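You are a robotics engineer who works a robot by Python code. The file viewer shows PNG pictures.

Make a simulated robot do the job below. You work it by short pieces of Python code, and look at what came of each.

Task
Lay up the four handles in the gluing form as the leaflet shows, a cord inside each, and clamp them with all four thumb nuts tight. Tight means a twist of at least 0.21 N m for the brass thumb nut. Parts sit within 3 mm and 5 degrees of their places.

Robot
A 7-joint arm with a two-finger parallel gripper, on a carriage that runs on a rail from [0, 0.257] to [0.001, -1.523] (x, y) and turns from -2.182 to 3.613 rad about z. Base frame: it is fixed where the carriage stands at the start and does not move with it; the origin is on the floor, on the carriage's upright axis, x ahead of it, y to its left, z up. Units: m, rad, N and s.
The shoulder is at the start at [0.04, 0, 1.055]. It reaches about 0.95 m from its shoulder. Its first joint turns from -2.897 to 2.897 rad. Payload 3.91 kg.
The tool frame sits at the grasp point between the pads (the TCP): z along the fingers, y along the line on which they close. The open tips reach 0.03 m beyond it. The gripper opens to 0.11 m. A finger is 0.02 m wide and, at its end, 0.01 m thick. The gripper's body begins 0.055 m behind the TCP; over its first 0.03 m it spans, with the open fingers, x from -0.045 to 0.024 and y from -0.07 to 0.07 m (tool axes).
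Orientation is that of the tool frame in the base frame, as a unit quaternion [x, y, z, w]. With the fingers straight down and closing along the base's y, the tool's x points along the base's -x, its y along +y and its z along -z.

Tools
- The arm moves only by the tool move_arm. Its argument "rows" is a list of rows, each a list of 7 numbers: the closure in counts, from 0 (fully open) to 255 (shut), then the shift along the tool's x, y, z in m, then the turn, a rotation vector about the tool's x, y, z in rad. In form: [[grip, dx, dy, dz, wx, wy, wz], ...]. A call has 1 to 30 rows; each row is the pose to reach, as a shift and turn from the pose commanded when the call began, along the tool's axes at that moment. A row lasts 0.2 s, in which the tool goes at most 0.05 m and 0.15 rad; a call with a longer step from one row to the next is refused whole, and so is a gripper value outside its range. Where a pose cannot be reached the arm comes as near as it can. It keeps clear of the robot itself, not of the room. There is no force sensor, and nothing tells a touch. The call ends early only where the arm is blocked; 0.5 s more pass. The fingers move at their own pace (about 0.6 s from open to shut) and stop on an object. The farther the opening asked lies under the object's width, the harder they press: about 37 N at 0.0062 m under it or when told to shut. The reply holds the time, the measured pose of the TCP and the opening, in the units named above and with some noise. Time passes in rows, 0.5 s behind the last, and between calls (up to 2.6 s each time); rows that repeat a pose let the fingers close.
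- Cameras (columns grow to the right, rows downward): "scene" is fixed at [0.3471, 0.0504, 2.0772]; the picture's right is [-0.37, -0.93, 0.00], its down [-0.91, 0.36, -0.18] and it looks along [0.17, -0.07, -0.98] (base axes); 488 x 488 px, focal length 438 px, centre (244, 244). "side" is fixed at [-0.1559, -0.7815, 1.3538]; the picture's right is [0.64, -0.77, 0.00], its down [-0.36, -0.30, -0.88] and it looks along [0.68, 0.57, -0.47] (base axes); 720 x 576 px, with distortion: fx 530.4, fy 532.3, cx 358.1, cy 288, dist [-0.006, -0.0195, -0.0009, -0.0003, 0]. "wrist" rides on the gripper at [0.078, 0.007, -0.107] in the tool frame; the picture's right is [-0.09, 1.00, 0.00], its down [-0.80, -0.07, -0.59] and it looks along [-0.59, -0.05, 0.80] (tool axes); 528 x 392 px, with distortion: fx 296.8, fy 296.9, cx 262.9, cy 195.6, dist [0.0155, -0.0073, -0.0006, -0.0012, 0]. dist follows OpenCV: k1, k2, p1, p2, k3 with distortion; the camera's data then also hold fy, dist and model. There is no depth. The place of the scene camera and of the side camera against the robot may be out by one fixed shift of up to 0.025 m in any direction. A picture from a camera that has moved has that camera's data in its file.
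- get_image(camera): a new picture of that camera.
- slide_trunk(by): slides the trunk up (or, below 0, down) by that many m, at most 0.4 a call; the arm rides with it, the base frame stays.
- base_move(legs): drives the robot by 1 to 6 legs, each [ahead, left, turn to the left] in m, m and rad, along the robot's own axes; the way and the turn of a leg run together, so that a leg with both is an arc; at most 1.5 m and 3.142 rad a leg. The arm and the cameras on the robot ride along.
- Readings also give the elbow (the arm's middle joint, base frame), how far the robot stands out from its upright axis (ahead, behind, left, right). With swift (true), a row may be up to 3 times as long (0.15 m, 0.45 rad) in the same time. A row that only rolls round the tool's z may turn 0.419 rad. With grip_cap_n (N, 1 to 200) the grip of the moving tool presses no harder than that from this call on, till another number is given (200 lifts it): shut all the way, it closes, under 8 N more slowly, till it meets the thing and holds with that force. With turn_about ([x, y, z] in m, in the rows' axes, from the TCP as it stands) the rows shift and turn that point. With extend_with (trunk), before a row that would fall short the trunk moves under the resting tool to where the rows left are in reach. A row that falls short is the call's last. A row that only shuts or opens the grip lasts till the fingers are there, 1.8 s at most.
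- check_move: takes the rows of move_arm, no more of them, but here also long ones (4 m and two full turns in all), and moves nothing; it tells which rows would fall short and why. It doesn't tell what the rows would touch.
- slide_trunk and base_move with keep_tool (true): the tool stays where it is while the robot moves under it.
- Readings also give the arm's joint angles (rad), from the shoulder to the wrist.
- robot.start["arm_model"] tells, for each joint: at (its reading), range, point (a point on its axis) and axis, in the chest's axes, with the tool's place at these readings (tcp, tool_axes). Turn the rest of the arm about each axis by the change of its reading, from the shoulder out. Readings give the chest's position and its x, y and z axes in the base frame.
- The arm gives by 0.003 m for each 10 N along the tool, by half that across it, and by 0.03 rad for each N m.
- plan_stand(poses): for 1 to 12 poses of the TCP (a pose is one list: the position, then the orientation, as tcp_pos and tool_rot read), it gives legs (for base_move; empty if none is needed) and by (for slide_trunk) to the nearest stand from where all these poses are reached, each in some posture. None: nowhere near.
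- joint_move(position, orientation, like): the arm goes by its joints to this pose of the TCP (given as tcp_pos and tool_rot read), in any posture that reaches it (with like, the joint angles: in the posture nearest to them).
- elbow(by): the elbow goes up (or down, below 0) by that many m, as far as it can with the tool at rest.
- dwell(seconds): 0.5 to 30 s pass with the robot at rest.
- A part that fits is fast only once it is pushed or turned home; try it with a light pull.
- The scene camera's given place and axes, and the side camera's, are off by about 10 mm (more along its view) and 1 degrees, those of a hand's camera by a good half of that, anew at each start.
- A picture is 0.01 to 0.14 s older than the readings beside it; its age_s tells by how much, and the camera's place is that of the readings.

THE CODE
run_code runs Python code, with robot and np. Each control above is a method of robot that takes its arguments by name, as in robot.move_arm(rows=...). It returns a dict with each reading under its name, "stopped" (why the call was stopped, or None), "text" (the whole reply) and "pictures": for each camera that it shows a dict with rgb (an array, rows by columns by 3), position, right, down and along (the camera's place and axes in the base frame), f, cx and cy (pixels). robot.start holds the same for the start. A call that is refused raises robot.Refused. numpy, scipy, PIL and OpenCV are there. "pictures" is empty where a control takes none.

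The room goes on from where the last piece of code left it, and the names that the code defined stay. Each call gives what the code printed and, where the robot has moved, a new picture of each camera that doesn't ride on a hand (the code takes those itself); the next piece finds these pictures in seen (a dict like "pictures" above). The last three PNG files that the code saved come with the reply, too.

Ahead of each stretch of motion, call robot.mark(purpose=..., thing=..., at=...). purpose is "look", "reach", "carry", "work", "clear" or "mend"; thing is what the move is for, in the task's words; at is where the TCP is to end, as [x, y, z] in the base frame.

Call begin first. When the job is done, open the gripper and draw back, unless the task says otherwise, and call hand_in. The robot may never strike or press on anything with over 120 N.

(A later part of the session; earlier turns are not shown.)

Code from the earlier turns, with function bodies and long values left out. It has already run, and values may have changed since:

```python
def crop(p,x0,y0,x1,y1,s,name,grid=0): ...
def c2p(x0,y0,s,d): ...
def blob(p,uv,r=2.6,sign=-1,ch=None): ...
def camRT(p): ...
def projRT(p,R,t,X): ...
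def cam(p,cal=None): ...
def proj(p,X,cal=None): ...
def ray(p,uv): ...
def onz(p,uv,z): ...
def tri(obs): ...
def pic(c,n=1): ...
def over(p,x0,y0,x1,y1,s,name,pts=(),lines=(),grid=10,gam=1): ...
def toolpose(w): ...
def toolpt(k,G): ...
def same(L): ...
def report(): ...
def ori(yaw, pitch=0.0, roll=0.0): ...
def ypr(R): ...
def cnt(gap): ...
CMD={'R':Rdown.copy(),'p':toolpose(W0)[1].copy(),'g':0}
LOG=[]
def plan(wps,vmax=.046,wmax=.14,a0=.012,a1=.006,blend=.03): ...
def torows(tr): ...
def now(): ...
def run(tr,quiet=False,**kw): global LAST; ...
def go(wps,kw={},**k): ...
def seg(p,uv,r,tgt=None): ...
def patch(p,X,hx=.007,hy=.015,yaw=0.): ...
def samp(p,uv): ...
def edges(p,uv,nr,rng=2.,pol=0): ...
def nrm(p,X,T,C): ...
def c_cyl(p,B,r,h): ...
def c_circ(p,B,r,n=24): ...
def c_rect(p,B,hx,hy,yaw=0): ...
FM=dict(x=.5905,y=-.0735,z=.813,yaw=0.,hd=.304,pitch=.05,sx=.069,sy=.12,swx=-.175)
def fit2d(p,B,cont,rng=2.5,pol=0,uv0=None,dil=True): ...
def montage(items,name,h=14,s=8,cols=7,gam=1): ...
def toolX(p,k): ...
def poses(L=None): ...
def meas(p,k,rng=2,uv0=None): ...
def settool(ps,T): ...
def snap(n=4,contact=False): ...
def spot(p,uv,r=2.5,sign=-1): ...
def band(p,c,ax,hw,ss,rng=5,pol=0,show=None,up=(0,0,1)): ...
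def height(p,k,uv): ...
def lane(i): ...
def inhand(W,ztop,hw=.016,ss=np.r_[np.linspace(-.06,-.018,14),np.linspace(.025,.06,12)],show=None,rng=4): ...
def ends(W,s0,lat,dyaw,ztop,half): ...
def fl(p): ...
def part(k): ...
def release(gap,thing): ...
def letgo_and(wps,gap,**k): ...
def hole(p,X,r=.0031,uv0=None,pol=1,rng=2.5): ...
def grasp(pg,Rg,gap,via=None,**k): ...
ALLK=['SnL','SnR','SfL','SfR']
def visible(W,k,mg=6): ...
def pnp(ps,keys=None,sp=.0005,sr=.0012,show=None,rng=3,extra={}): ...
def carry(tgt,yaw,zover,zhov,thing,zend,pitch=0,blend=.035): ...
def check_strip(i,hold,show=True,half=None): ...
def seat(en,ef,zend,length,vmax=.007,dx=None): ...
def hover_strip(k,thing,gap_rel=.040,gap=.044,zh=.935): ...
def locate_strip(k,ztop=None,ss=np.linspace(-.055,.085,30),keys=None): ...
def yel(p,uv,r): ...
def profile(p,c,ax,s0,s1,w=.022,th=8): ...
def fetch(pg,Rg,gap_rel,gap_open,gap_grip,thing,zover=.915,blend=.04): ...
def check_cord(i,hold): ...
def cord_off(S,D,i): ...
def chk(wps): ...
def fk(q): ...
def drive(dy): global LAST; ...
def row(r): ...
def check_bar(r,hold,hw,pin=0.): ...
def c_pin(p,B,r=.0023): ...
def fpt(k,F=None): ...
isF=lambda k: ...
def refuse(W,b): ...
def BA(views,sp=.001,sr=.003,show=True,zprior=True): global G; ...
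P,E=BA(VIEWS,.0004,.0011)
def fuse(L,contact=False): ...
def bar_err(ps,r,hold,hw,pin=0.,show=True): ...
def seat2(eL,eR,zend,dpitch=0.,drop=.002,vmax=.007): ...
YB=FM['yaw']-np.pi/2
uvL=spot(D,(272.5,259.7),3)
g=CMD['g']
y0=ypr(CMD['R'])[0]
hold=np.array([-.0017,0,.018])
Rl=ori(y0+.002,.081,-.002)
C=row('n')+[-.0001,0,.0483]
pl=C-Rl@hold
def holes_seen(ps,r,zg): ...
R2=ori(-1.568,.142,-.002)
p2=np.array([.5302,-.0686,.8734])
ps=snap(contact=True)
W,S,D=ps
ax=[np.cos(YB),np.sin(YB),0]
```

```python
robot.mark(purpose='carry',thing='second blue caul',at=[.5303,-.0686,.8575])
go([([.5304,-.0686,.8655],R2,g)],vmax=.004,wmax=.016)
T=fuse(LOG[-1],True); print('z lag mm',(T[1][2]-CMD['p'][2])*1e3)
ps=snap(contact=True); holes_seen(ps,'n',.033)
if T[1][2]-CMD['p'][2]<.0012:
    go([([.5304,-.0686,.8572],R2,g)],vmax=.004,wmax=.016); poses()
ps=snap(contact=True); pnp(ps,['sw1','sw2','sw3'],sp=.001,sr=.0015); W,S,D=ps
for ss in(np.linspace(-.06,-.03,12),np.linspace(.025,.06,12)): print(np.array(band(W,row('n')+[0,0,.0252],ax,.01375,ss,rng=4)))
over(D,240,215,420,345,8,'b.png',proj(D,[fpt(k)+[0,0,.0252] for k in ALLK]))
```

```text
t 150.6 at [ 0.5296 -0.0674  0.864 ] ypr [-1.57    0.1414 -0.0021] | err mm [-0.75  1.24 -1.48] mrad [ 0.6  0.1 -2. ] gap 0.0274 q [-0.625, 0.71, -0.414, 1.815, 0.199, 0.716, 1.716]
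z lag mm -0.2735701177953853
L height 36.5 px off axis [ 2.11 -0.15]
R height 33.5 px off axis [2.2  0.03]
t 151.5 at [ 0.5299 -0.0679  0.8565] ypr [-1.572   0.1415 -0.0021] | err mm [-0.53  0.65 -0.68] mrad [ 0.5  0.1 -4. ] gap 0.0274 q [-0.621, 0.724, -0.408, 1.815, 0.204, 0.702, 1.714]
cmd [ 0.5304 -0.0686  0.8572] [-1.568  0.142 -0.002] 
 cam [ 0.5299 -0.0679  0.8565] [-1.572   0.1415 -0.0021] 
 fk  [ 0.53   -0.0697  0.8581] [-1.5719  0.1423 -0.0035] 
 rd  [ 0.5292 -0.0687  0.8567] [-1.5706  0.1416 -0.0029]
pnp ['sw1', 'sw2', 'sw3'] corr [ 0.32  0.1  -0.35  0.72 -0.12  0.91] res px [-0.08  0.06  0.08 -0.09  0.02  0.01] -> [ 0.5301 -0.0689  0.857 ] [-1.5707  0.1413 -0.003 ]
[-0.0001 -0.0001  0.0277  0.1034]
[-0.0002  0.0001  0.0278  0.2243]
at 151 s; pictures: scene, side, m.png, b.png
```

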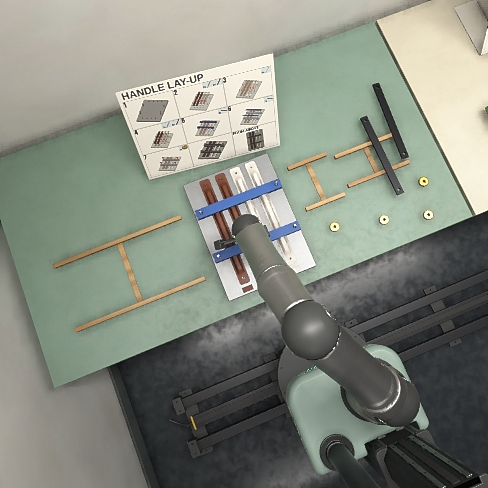

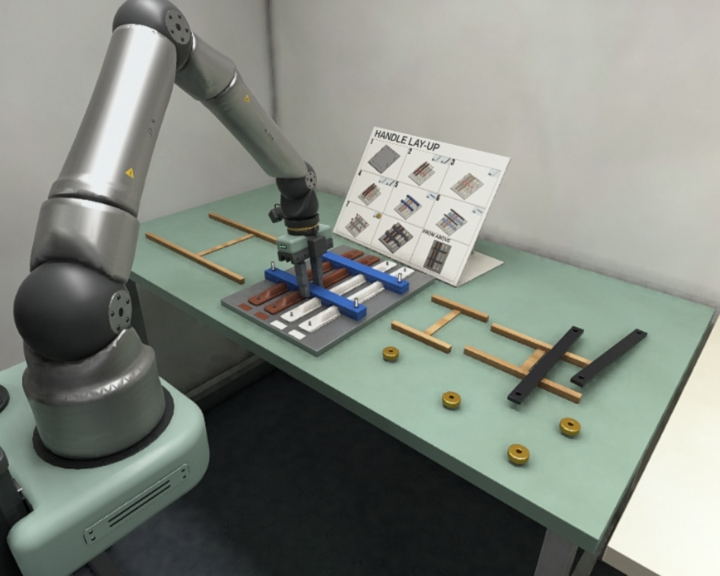

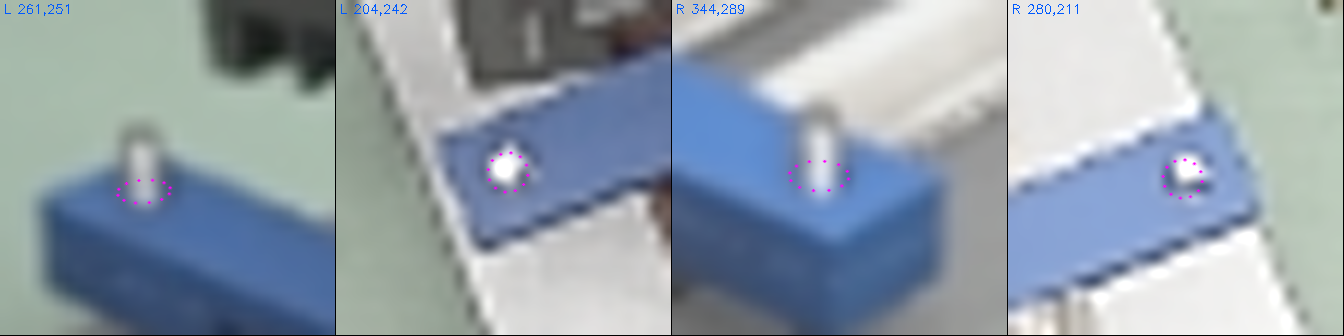

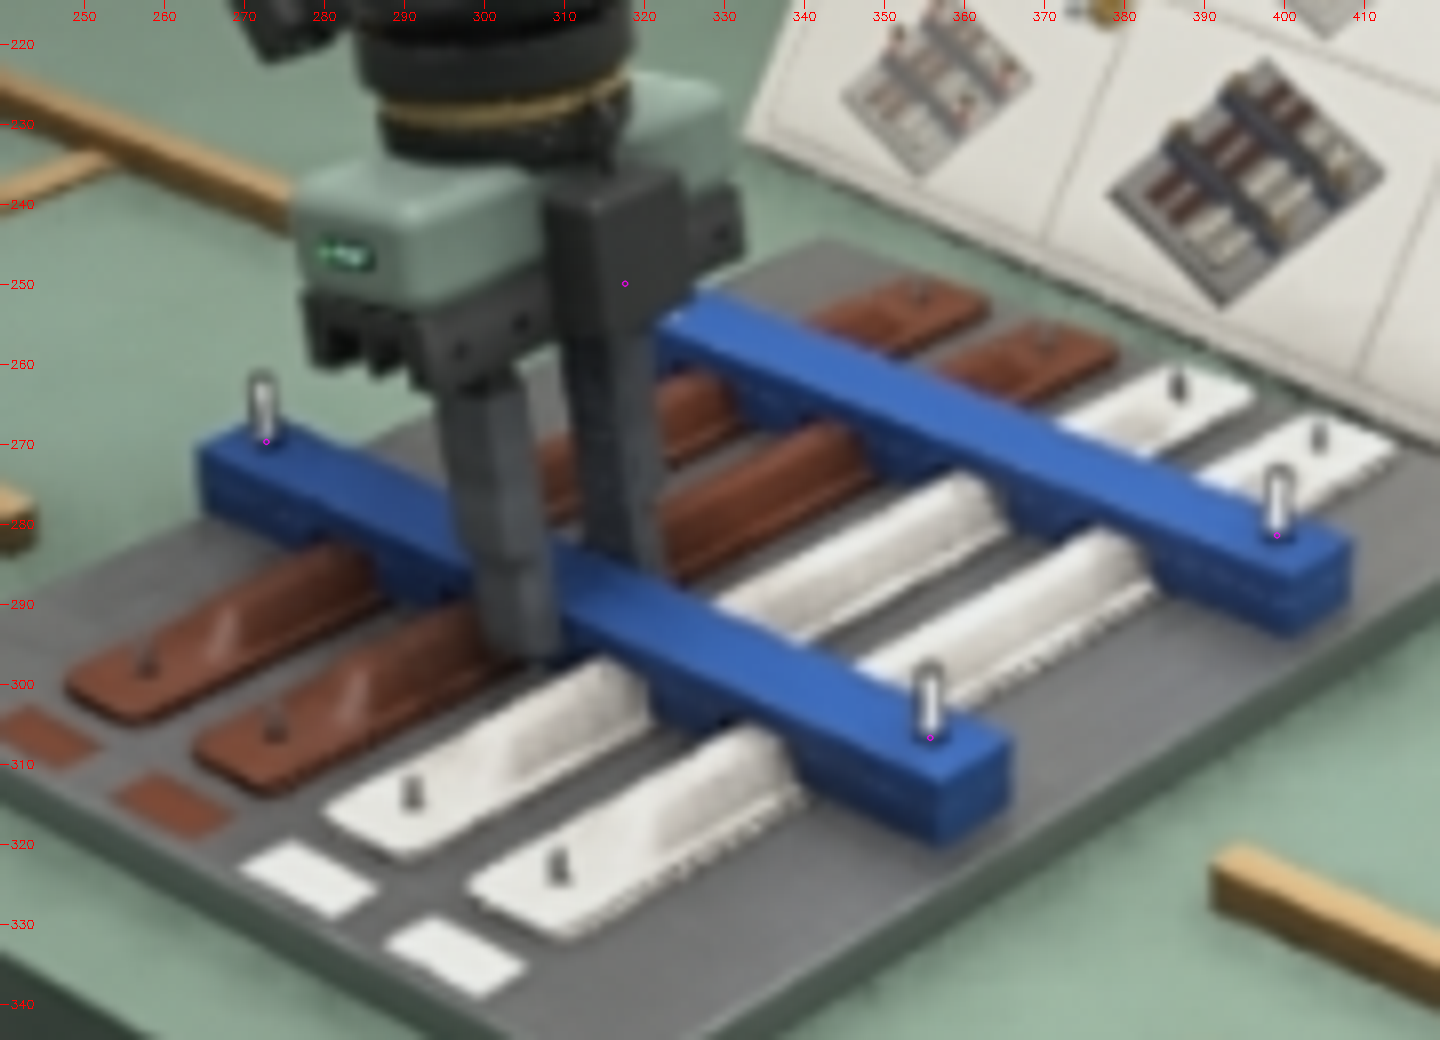

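```python
c,yw,_=part('K1'); c=c+[0,-.0003,0]
t=chk([([c[0],c[1],.925],ori(yw)),([c[0],c[1],.8445],ori(yw))]); assert 'every row' in t,t
fetch([c[0]+.0008,c[1],.8443],ori(yw),.040,.038,.015,'first black bar',zover=.925,blend=.045); poses()
ps=snap(); W23=ps[0]
uv,dl,ct=hole(W23,P['K2n'],.0048,rng=4,pol=0); print('K2n',(onz(W23,uv,P['K2n'][2])-P['K2n'])*1e3)
Rt,pt=ps[0]['tool']; hold=Rt.T@(c-pt); print('hold',hold,inhand(ps[0],hold[2],.01075)); pin=-ypr(Rt)[1]
crop(ps[0],0,0,528,280,2,'a.png',20); crop(ps[2],240,215,420,345,7,'b.png',10)
```

```text
t 156.7 at [ 0.6409 -0.5393  0.8443] ypr [-0.0023 -0.002   0.0045] | err mm [-0.02 -1.13  0.01] mrad [ 4.5  2.  -3.5] gap 0.0218 q [0.52, 1.108, -0.002, 0.965, 0.003, 1.07, -0.518]
cmd [ 0.6409 -0.5382  0.8443] [ 0.0012 -0.      0.    ] 
 cam [ 0.6409 -0.5393  0.8443] [-0.0023 -0.002   0.0045] 
 fk  [ 0.6389 -0.5417  0.8456] [-0.0043 -0.0008  0.0014] 
 rd  [ 0.6395 -0.5394  0.8443] [-0.002 -0.     0.004]
K2n [ 0.0824 -0.6478  0.    ]
hold [-0.0004  0.0019  0.0228] [0.     0.0023 0.0219 0.1634]
at 157 s; pictures: scene, side, a.png, b.png
```

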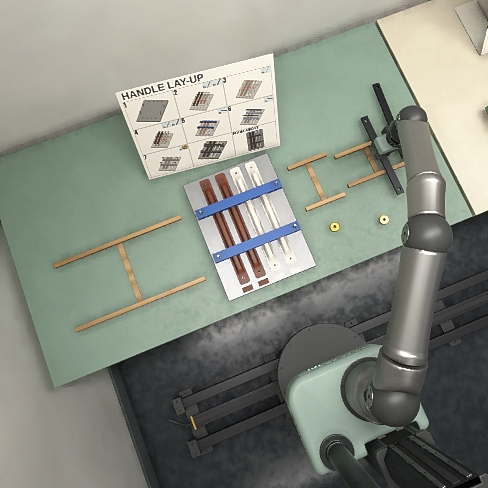

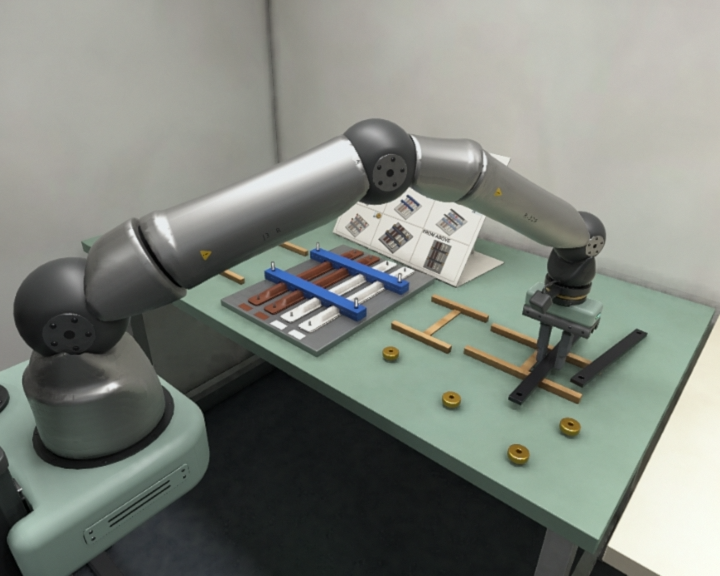

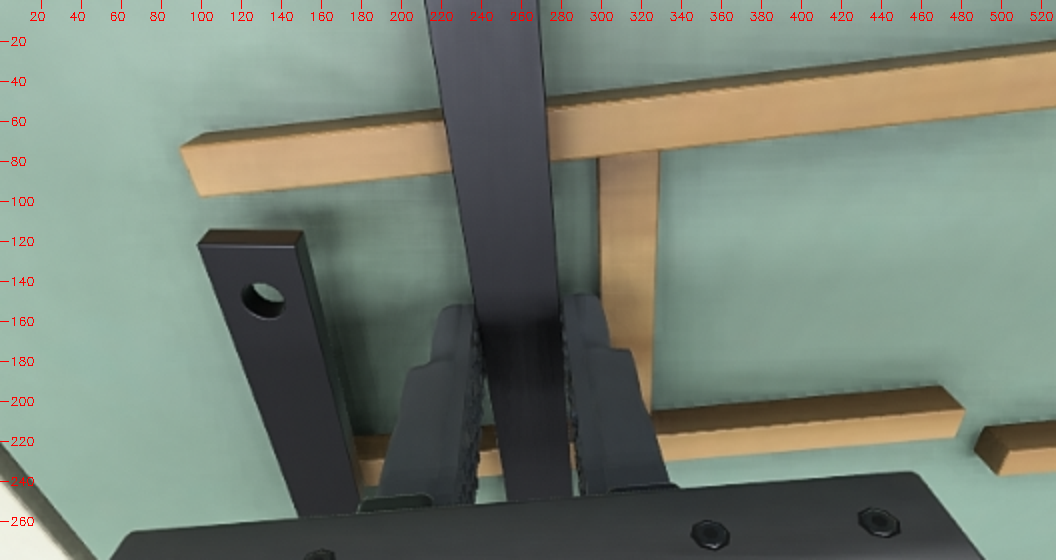

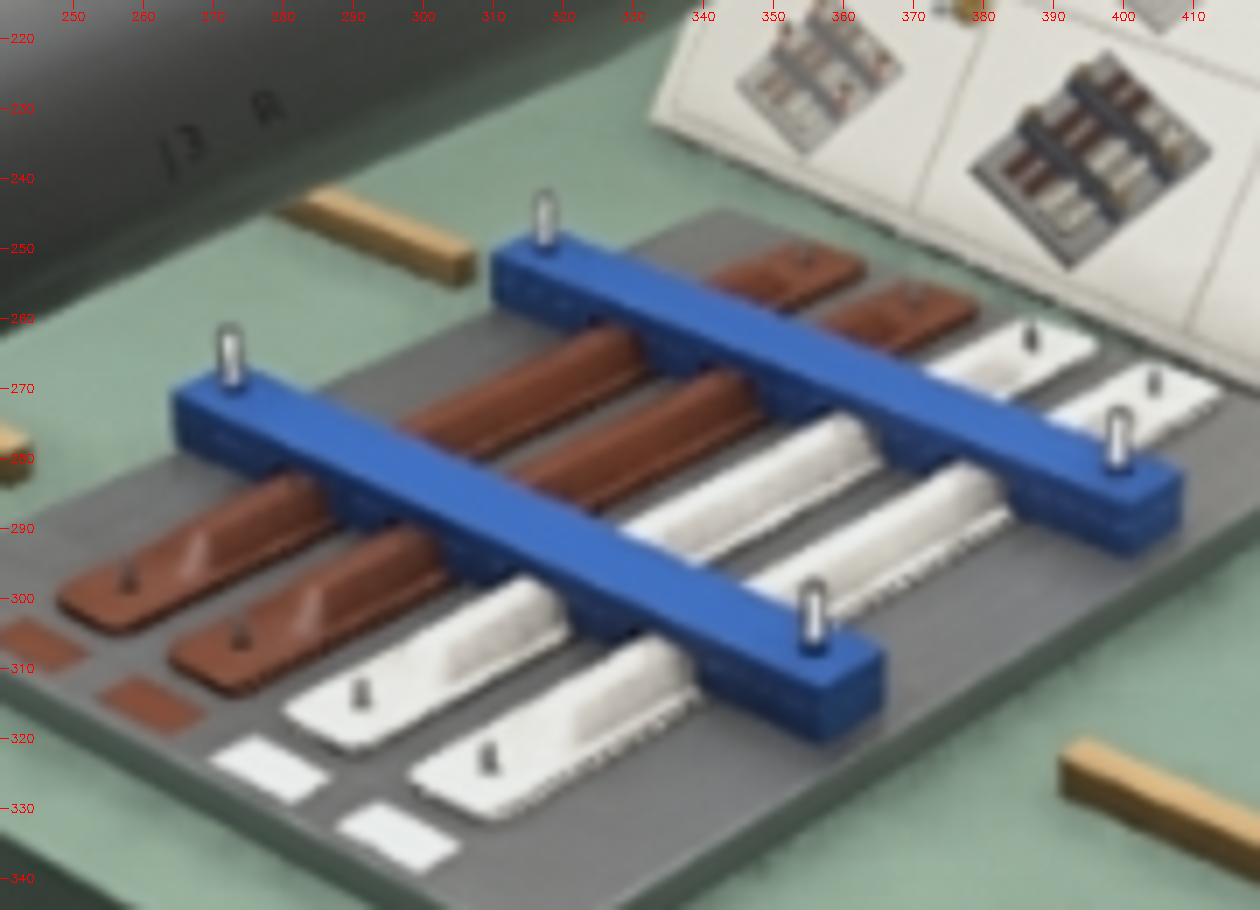

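```python
def tips_pnp(ps,keys,show='t.png'):
    W=ps[0]; ex={}; it=[]
    for k in keys:
        X=fpt(k); uv=proj(W,X)[0]
        if not(4<uv[0]<523 and 4<uv[1]<262-.078*uv[0]): continue
        m=spot(W,uv,3.2,1); ex[k]=(X,m); it.append((W,k,m,[m,uv]))
    montage(it,show,h=10,s=14,cols=4); return ex
carry(row('f')+[0,-hold[0],0],YB-.001,.93,.895,'first black bar',.8705); poses()
ps=snap(); ex=tips_pnp(ps,['Tf0','Tf1','Tf2','Tf3']); eL,eR=bar_err(ps,'f',hold,.01075,pin)
```

```text
t 161.2 at [ 0.6708 -0.0722  0.8957] ypr [-1.5655 -0.001  -0.0021] | err mm [0.47 0.41 0.74] mrad [1.  2.1 5.7] gap 0.0217 q [-0.372, 0.915, -0.316, 1.251, 0.293, 1.023, 1.587]
cmd [ 0.6703 -0.0726  0.895 ] [-1.5712 -0.      0.    ] 
 cam [ 0.6708 -0.0722  0.8957] [-1.5655 -0.001  -0.0021] 
 fk  [ 0.6701 -0.075   0.8956] [-1.5684  0.0003 -0.0031] 
 rd  [ 0.6702 -0.0739  0.8957] [-1.568 -0.     0.   ]
in hand [-0.0001  0.0024  0.0214  0.1376] hole-stud mm L [-0.7702 -1.252  58.0214] R [ 0.3655 -1.2493 58.2121]
sideL seen-predicted px [ 0.2092 -0.6208] -> hole-stud mm [2.194  0.9696] 0.5
sideR seen-predicted px [ 0.0754 -0.0174] -> hole-stud mm [ 0.536  -1.3178] -0.06
sceneL seen-predicted px [-0.1766  0.8118] -> hole-stud mm [-2.8251  0.0876] 0.8
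sceneR seen-predicted px [-0.6819 -1.6877] -> hole-stud mm [ 5.8498 -1.3956] 0.24
at 161 s; pictures: scene, side, t.png, m.png, a.png
```

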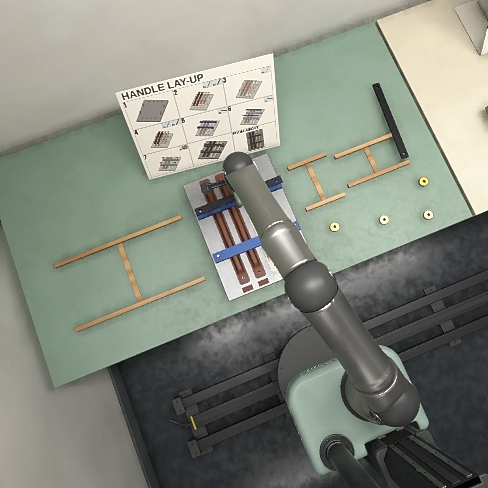

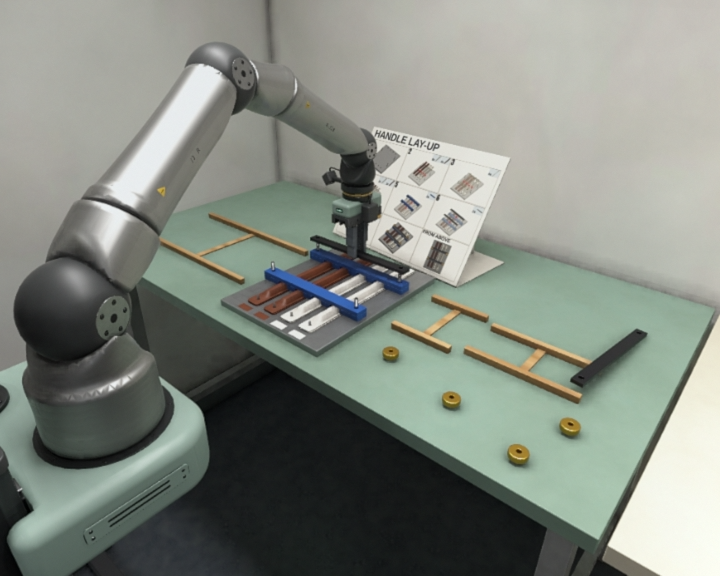

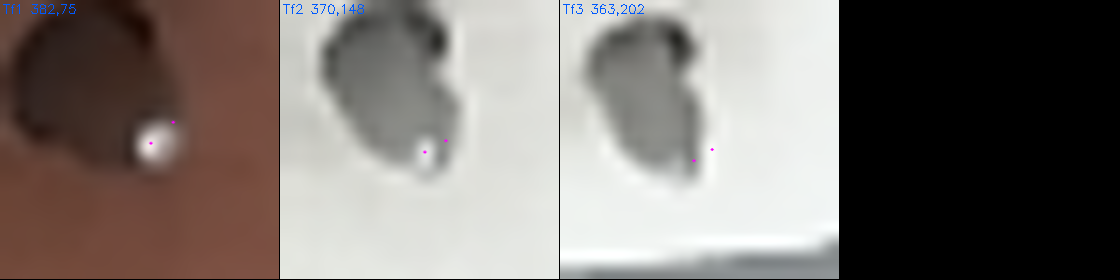

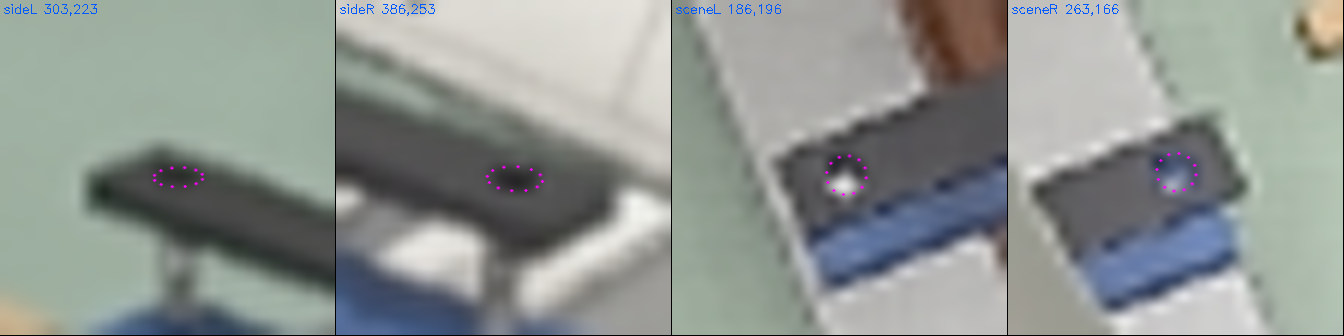

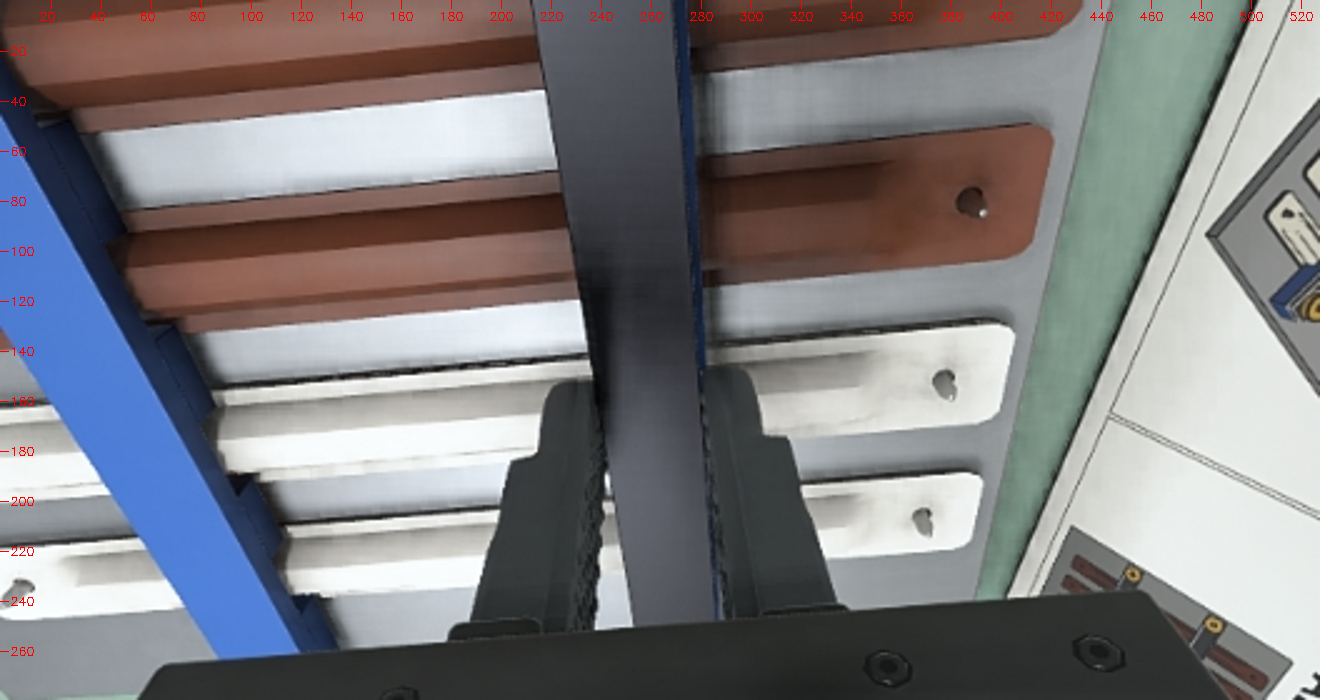

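```python
ex['Tf3']=(fpt('Tf3'),np.array([363+122/14-.5,202+165/14-.5]))
ex['Tf1']=(fpt('Tf1'),np.array([382+154/14-.5,75+144/14-.5]))
pnp(ps,[],sp=.001,sr=.0012,extra=ex); eL,eR=bar_err(ps,'f',hold,.01075,pin)
W,S,D=ps
hL,hR=fpt('SfL')+eL,fpt('SfR')+eR
for X in(hL,hR): print(spot(D,proj(D,X)[0],2.5)-proj(D,X)[0])
Rt,pt=W['tool']
def outline(hl,hw,z=0): return [pt+Rt@[hold[0]+a*hl,b*hw,hold[2]+z] for a,b in((1,1),(1,-1),(-1,-1),(-1,1),(1,1))]
over(S,190,165,290,230,14,'b.png',lines=[proj(S,outline(.133,.01075))])
```

```text
pnp ['Tf1', 'Tf2', 'Tf3'] corr [ 0.3   1.13  0.93 -0.11 -0.11  0.05] res px [-0.06 -0.03  0.35 -0.01 -0.09  0.05] -> [ 0.6706 -0.0728  0.8965] [-1.5678  0.0001 -0.002 ]
in hand [-0.0001  0.0024  0.0214  0.1376] hole-stud mm L [-0.4689 -0.1271 58.9405] R [ 0.6779 -0.1244 59.1587]
sideL seen-predicted px [-0.037  -0.2326] -> hole-stud mm [0.4621 0.9073] 0.56
sideR seen-predicted px [0.3996 0.6017] -> hole-stud mm [-1.0422 -2.4326] -0.06
sceneL seen-predicted px [-0.0236 -0.8597] -> hole-stud mm [ 1.9338 -0.983 ] -0.56
sceneR seen-predicted px [-0.0838 -1.6804] -> hole-stud mm [ 5.4852 -1.8849] 0.36
[-1.2 -0.8]
[0.5 0.7]
at 161 s; pictures: m.png, a.png, b.png
```

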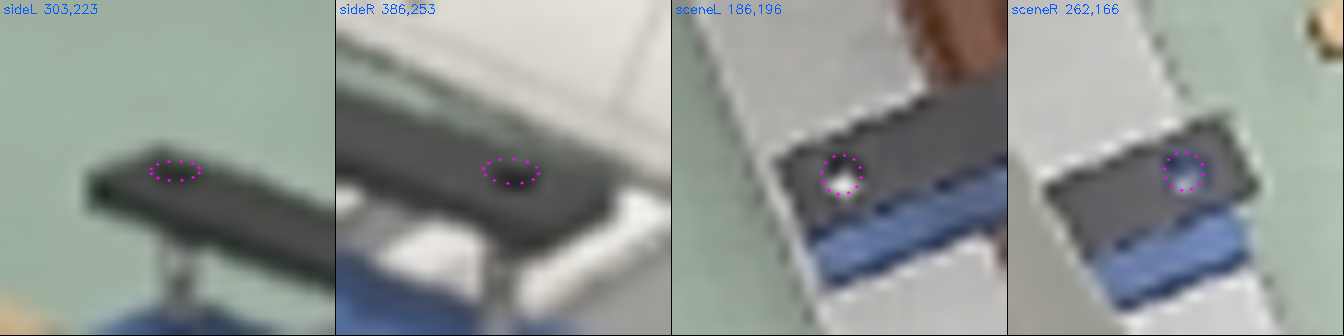

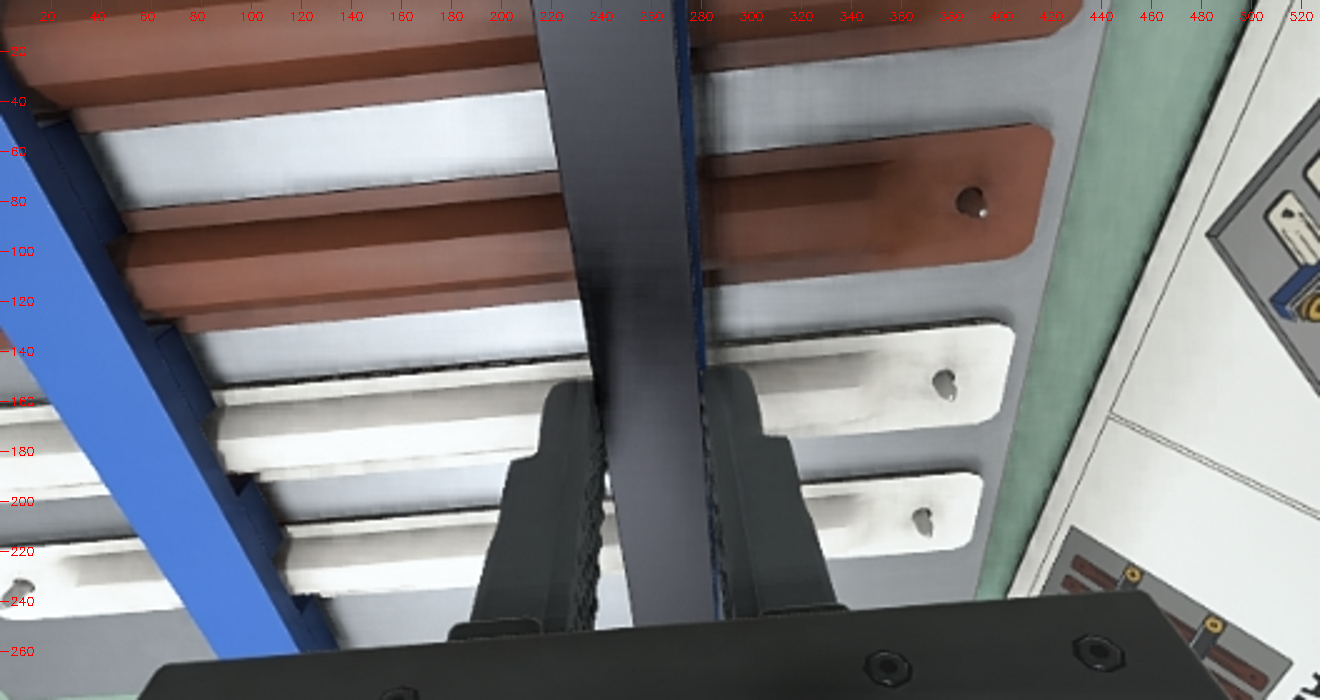

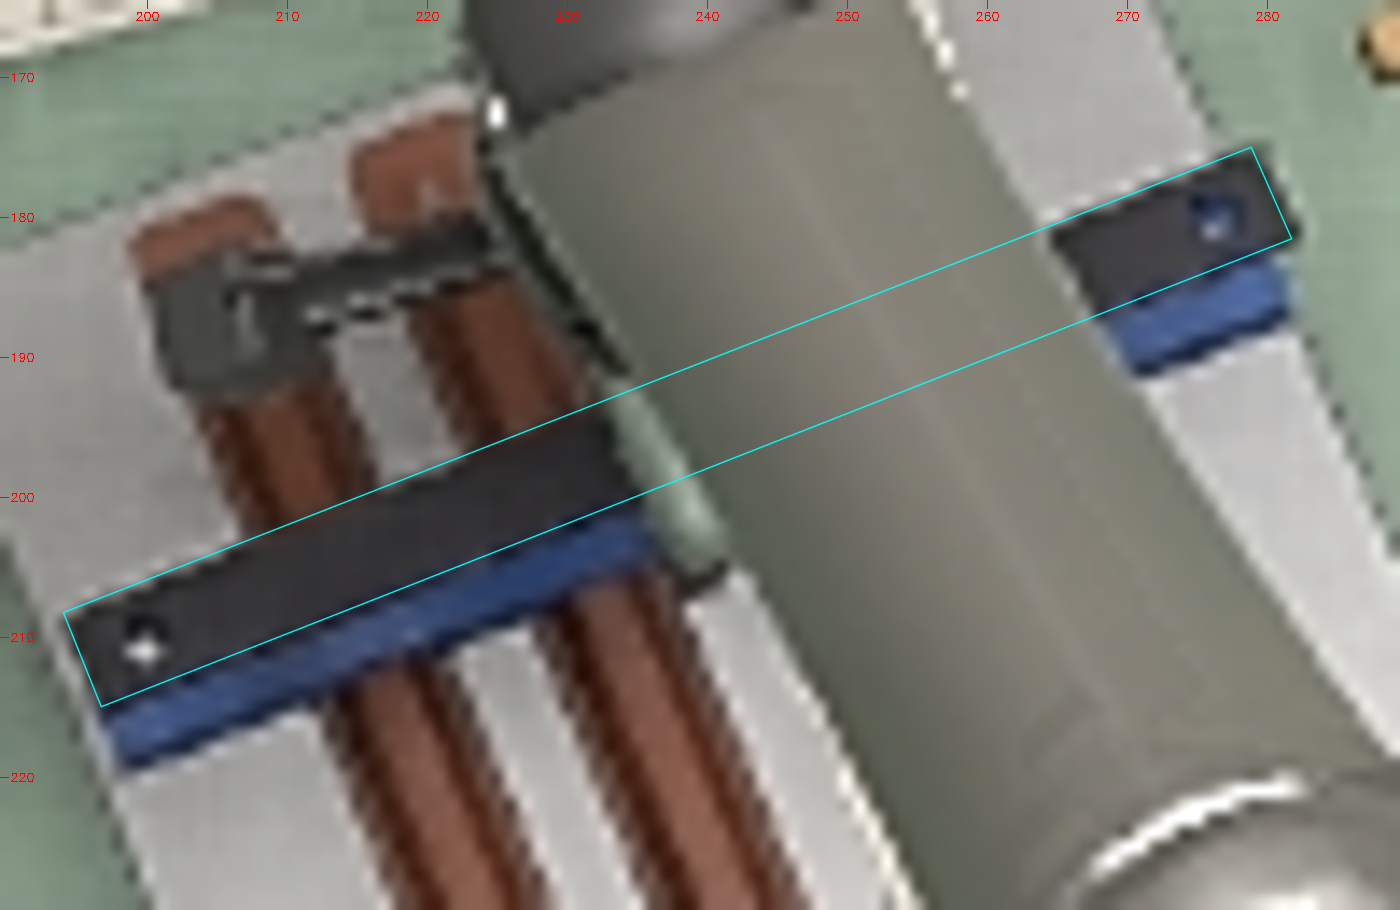

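```python
import inspect
ps=snap(); poses()
ex=tips_pnp(ps,['SfL','SfR','SnL','SnR']) if False else {}
pnp(ps,['sw1','sw2','sw3'],sp=.001,sr=.0015)
eL,eR=bar_err(ps,'f',hold,.01075,pin)
crop(ps[2],300,60,720,400,2.5,'b.png',20)
```

```text
cmd [ 0.6703 -0.0726  0.895 ] [-1.5712 -0.      0.    ] 
 cam [ 0.6708 -0.0722  0.8957] [-1.5655 -0.001  -0.0021] 
 fk  [ 0.6701 -0.075   0.8956] [-1.5684  0.0003 -0.0031] 
 rd  [ 0.6702 -0.0739  0.8957] [-1.568 -0.     0.   ]
no marks [ 0.6703 -0.0739  0.8956] [-1.5679 -0.     -0.0021]
in hand [-0.0001  0.0024  0.0215  0.1565] hole-stud mm L [-0.7557 -1.252  58.0213] R [ 0.385  -1.2493 58.2121]
sideL seen-predicted px [ 0.1152 -0.649 ] -> hole-stud mm [2.1815 1.2508] 0.5
sideR seen-predicted px [ 0.0508 -0.0113] -> hole-stud mm [ 0.4983 -1.2967] -0.06
sceneL seen-predicted px [-0.0792  0.8847] -> hole-stud mm [-3.1166 -0.0944] 0.82
sceneR seen-predicted px [-0.691  -1.6804] -> hole-stud mm [ 5.8588 -1.3621] 0.23
at 161 s; pictures: m.png, a.png, b.png
```

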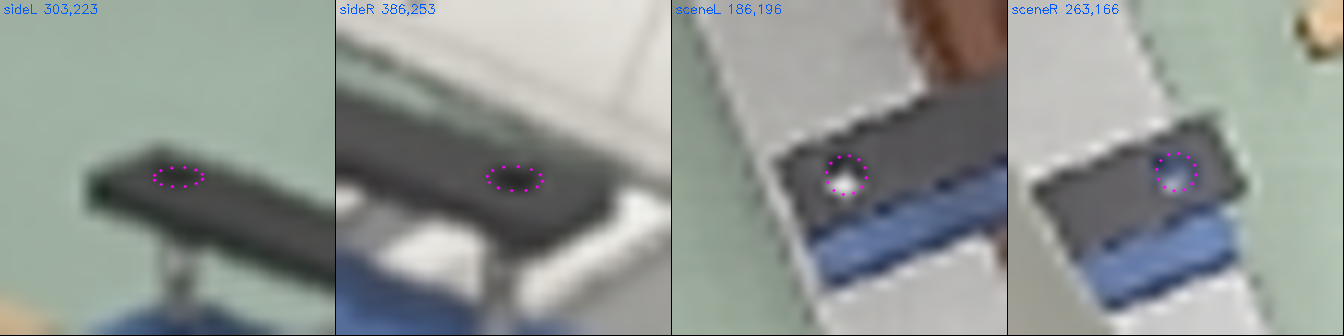

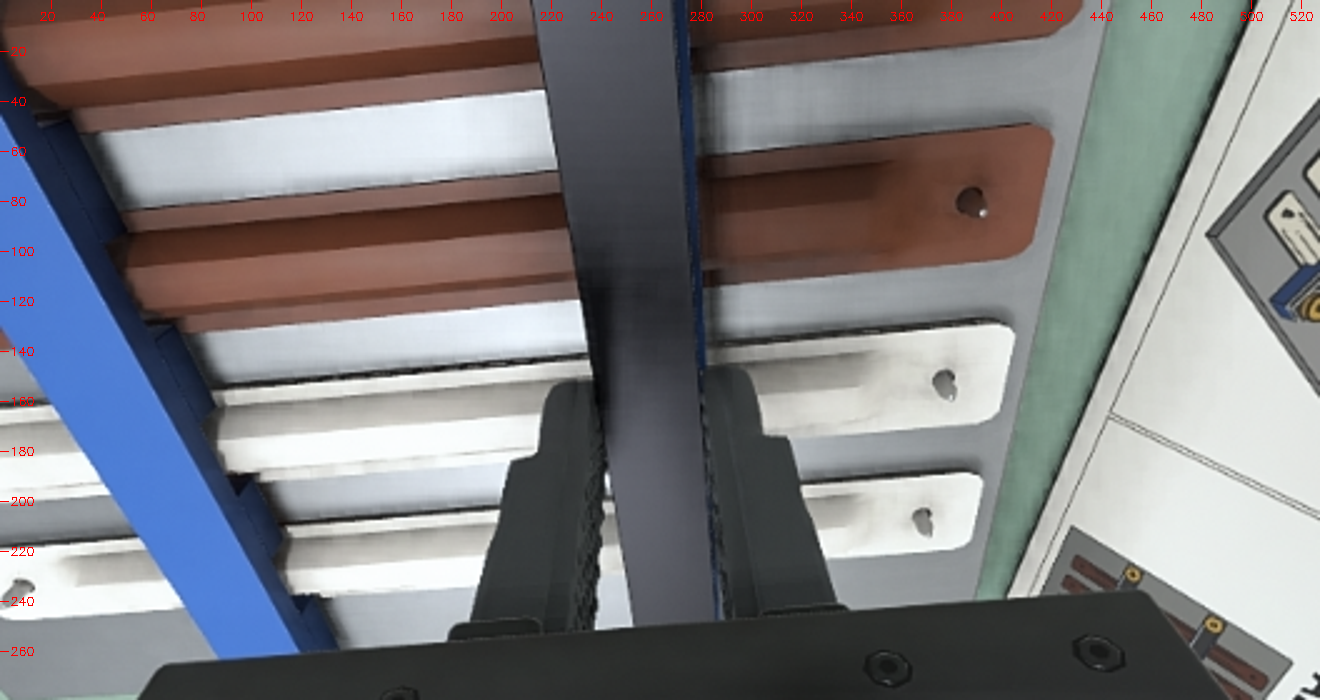

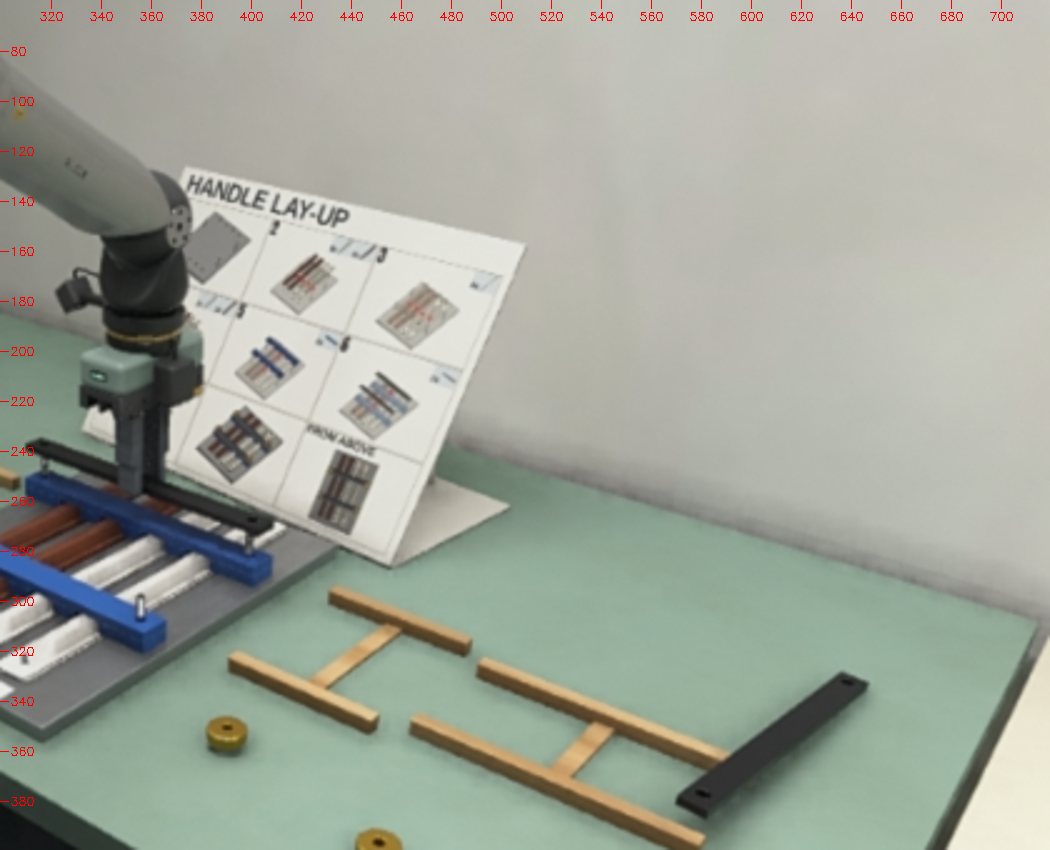

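```python
seat2(np.array([-.0006,-.0006,0]),np.array([.0006,-.0007,0]),.882,vmax=.005)
ps=snap(contact=True); poses()
holes_seen(ps,'f',.882-hold[2]-FM['z'])
print(inhand(ps[0],hold[2],.01075))
crop(ps[2],290,190,430,320,7,'b.png',20)
```

```text
trim [-0.    0.65] -5.0
t 162.3 at [ 0.671  -0.0717  0.8819] ypr [-1.5741 -0.0018 -0.0026] | err mm [ 0.65  0.32 -0.12] mrad [1.9 2.6 2.1] gap 0.0217 q [-0.372, 0.934, -0.314, 1.255, 0.298, 1.0, 1.593]
cmd [ 0.6703 -0.072   0.882 ] [-1.5762 -0.      0.    ] 
 cam [ 0.671  -0.0717  0.8819] [-1.5741 -0.0018 -0.0026] 
 fk  [ 0.6703 -0.0748  0.8821] [-1.5769  0.0018 -0.0022] 
 rd  [ 0.6698 -0.0731  0.8833] [-1.5765  0.0028  0.    ]
L height 49.2 px off axis [-0.85  0.03]
R height 47.3 px off axis [1.74 0.08]
[-0.0003  0.0027  0.0219  0.153 ]
at 162 s; pictures: scene, side, m.png, b.png
```

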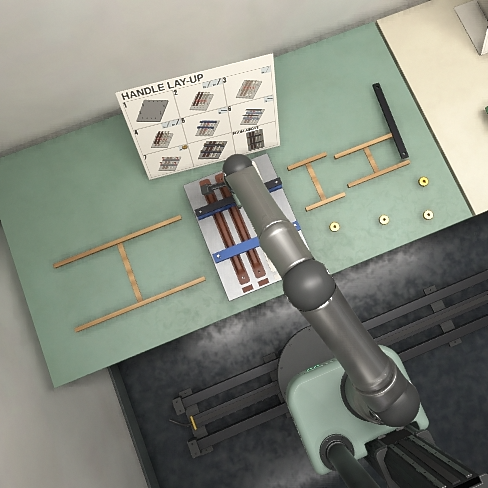

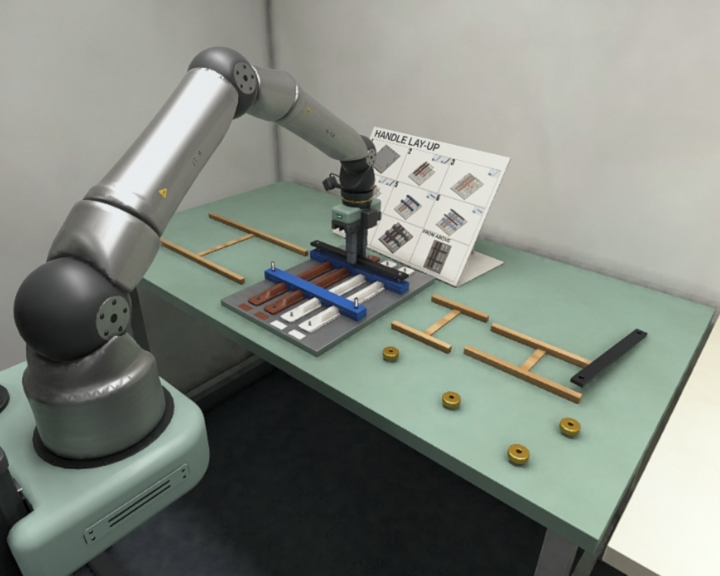

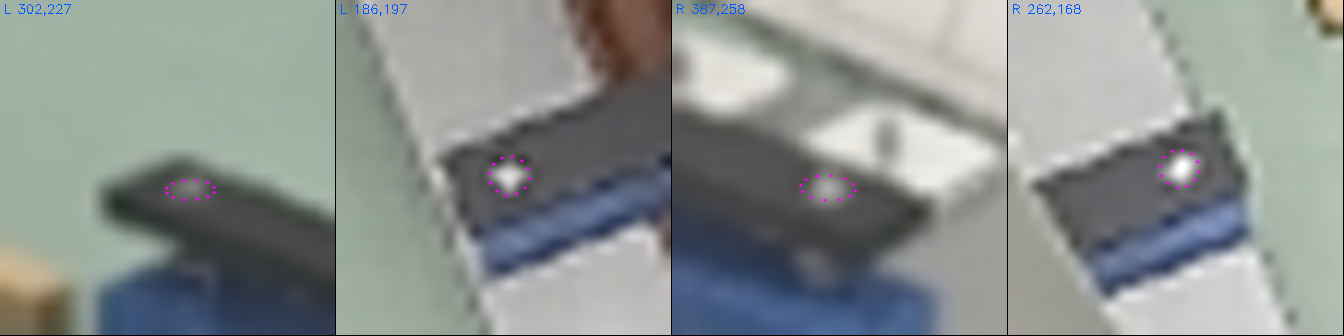

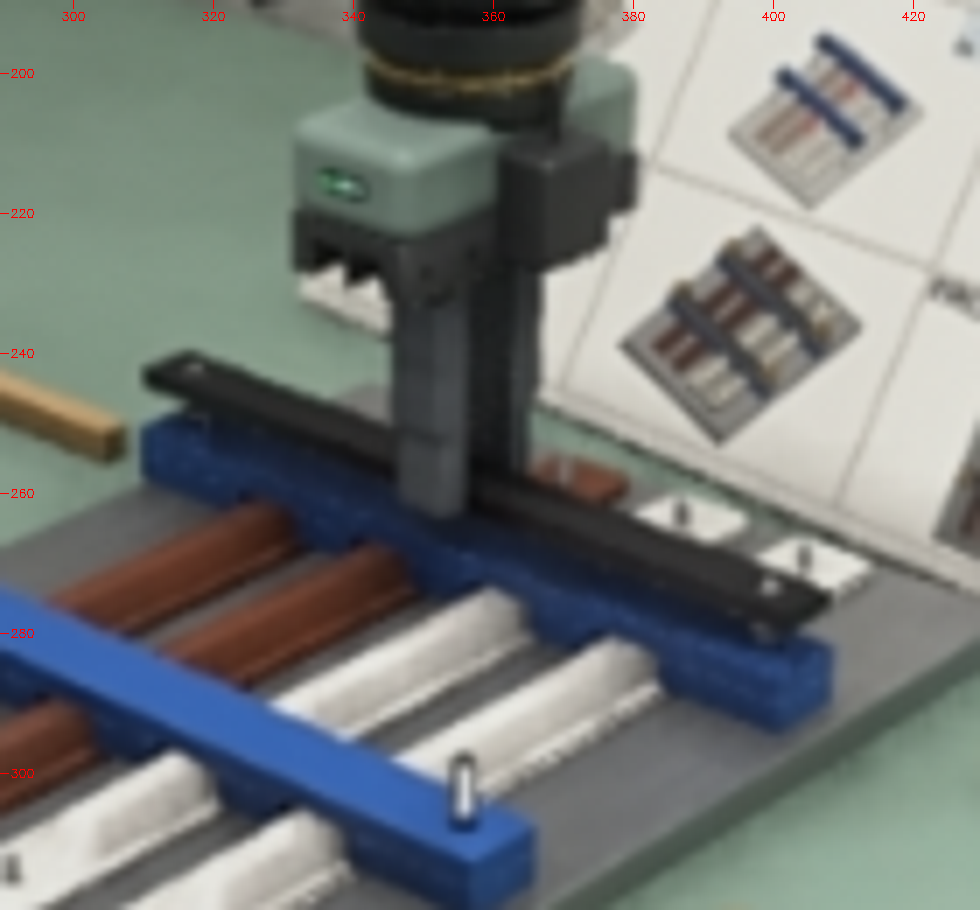

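```python
p=CMD['p'].copy(); g=CMD['g']; R=CMD['R']
run([(np.array([p[0],p[1],z]),R,g) for z in (.878,.874,.8715,.8706)])
ps=snap(contact=True); poses()
print(inhand(ps[0],hold[2],.01075))
crop(ps[2],290,190,430,320,7,'b.png',20)
pg2=np.array([.7361,-.6143,.8185]); R2=ori(-.116,-.079)
print(chk([(pg2+[0,0,.1],R2),(pg2+[0,0,.0225],R2)]))
```

```text
t 163.6 at [ 0.67   -0.0729  0.87  ] ypr [-1.5746 -0.0028 -0.0035] | err mm [-0.28 -0.87 -0.59] mrad [2.8 3.5 1.6] gap 0.0217 q [-0.37, 0.948, -0.311, 1.26, 0.304, 0.981, 1.59]
cmd [ 0.6703 -0.072   0.8706] [-1.5762 -0.      0.    ] 
 cam [ 0.67   -0.0729  0.87  ] [-1.5746 -0.0028 -0.0035] 
 fk  [ 0.67   -0.0751  0.8715] [-1.5786  0.0002 -0.002 ] 
 rd  [ 0.6703 -0.0734  0.8719] [-1.5765  0.0028  0.    ]
[-0.0008  0.0029  0.0229  0.1362]
would fall short: row 1, 2 (row 1: the arm is stretched; short by 0.146 m and 0.384 rad; no clear posture reaches the last pose from here; with extend_with the robot looks for a place from which the rows are in reach)
at 164 s; pictures: scene, side, b.png
```

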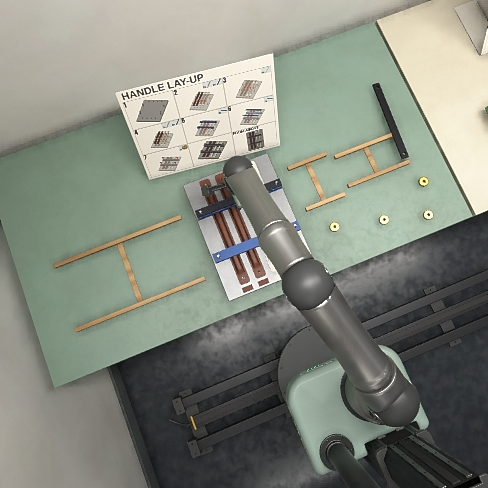

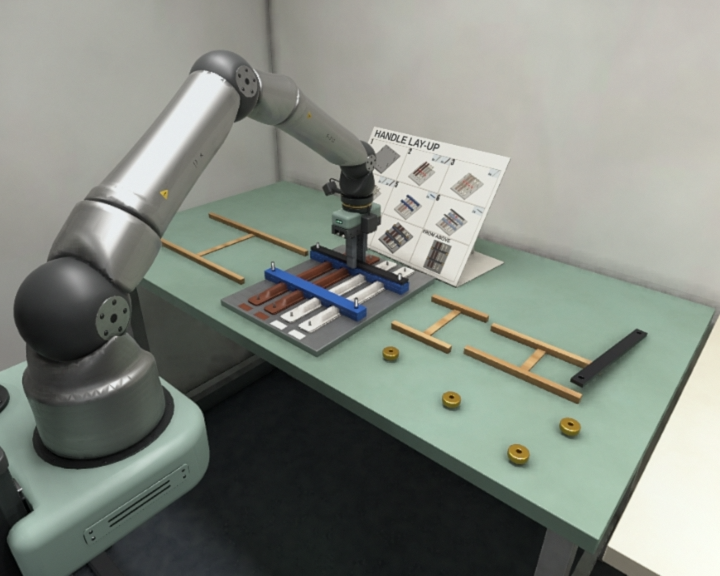

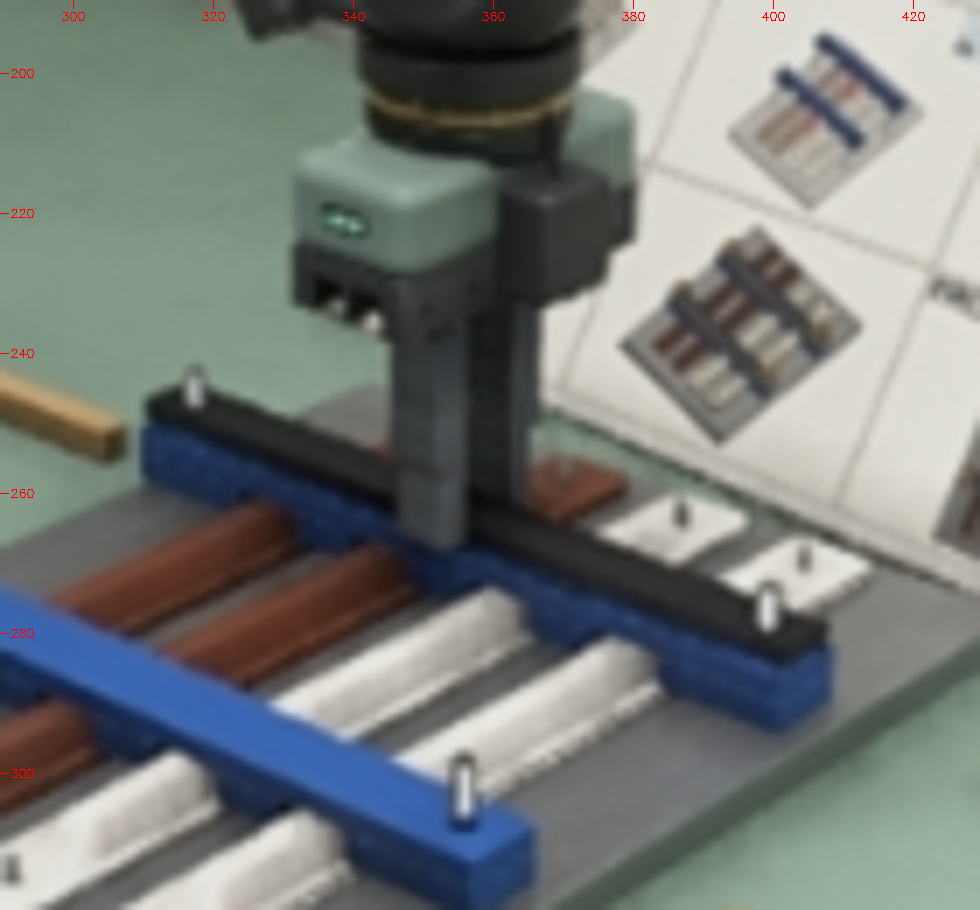

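```python
for dy in (-.2,-.25,-.3,-.35,-.42):
    o=np.array([0,-dy,0])
    print(dy,chk([(pg2+o+[0,0,.075],R2),(pg2+o-R2[:,2]*.0225,R2)]))
W,S,D=ps
ax=-R2[:,0]; print(ax)
for p,nm in((S,'scene'),(D,'side')):
    for k,s in(('n',-.12),('f',.12)):
        X=pg2+ax*s; m,dl,ct=hole(p,X,.0048,rng=1.5); print(nm,k,X,proj(p,X)[0],m,dl)
over(D,560,320,660,400,10,'a.png',pts=[proj(D,pg2+ax*s)[0] for s in(-.12,0,.12)])
over(S,355,70,435,170,10,'b.png',pts=[proj(S,pg2+ax*s)[0] for s in(-.12,0,.12)])
```

```text
-0.2 every row is in reach
-0.25 every row is in reach
-0.3 every row is in reach
-0.35 every row is in reach
-0.42 every row is in reach
[ 0.9902 -0.1154 -0.0789]
scene n [ 0.6173 -0.6005  0.828 ] [403.6531 152.6343] [403.3847 153.3429] 0.9845605608630765
scene f [ 0.8549 -0.6281  0.809 ] [377.1036  86.5109] [378.2823  85.798 ] 0.2564558835899694
side n [ 0.6173 -0.6005  0.828 ] [580.9137 377.2732] [580.7019 377.0875] -0.3539295224356477
side f [ 0.8549 -0.6281  0.809 ] [638.7303 332.5771] [638.5485 332.5309] -0.22808292270857705
at 164 s; pictures: scene, side, a.png, b.png
```

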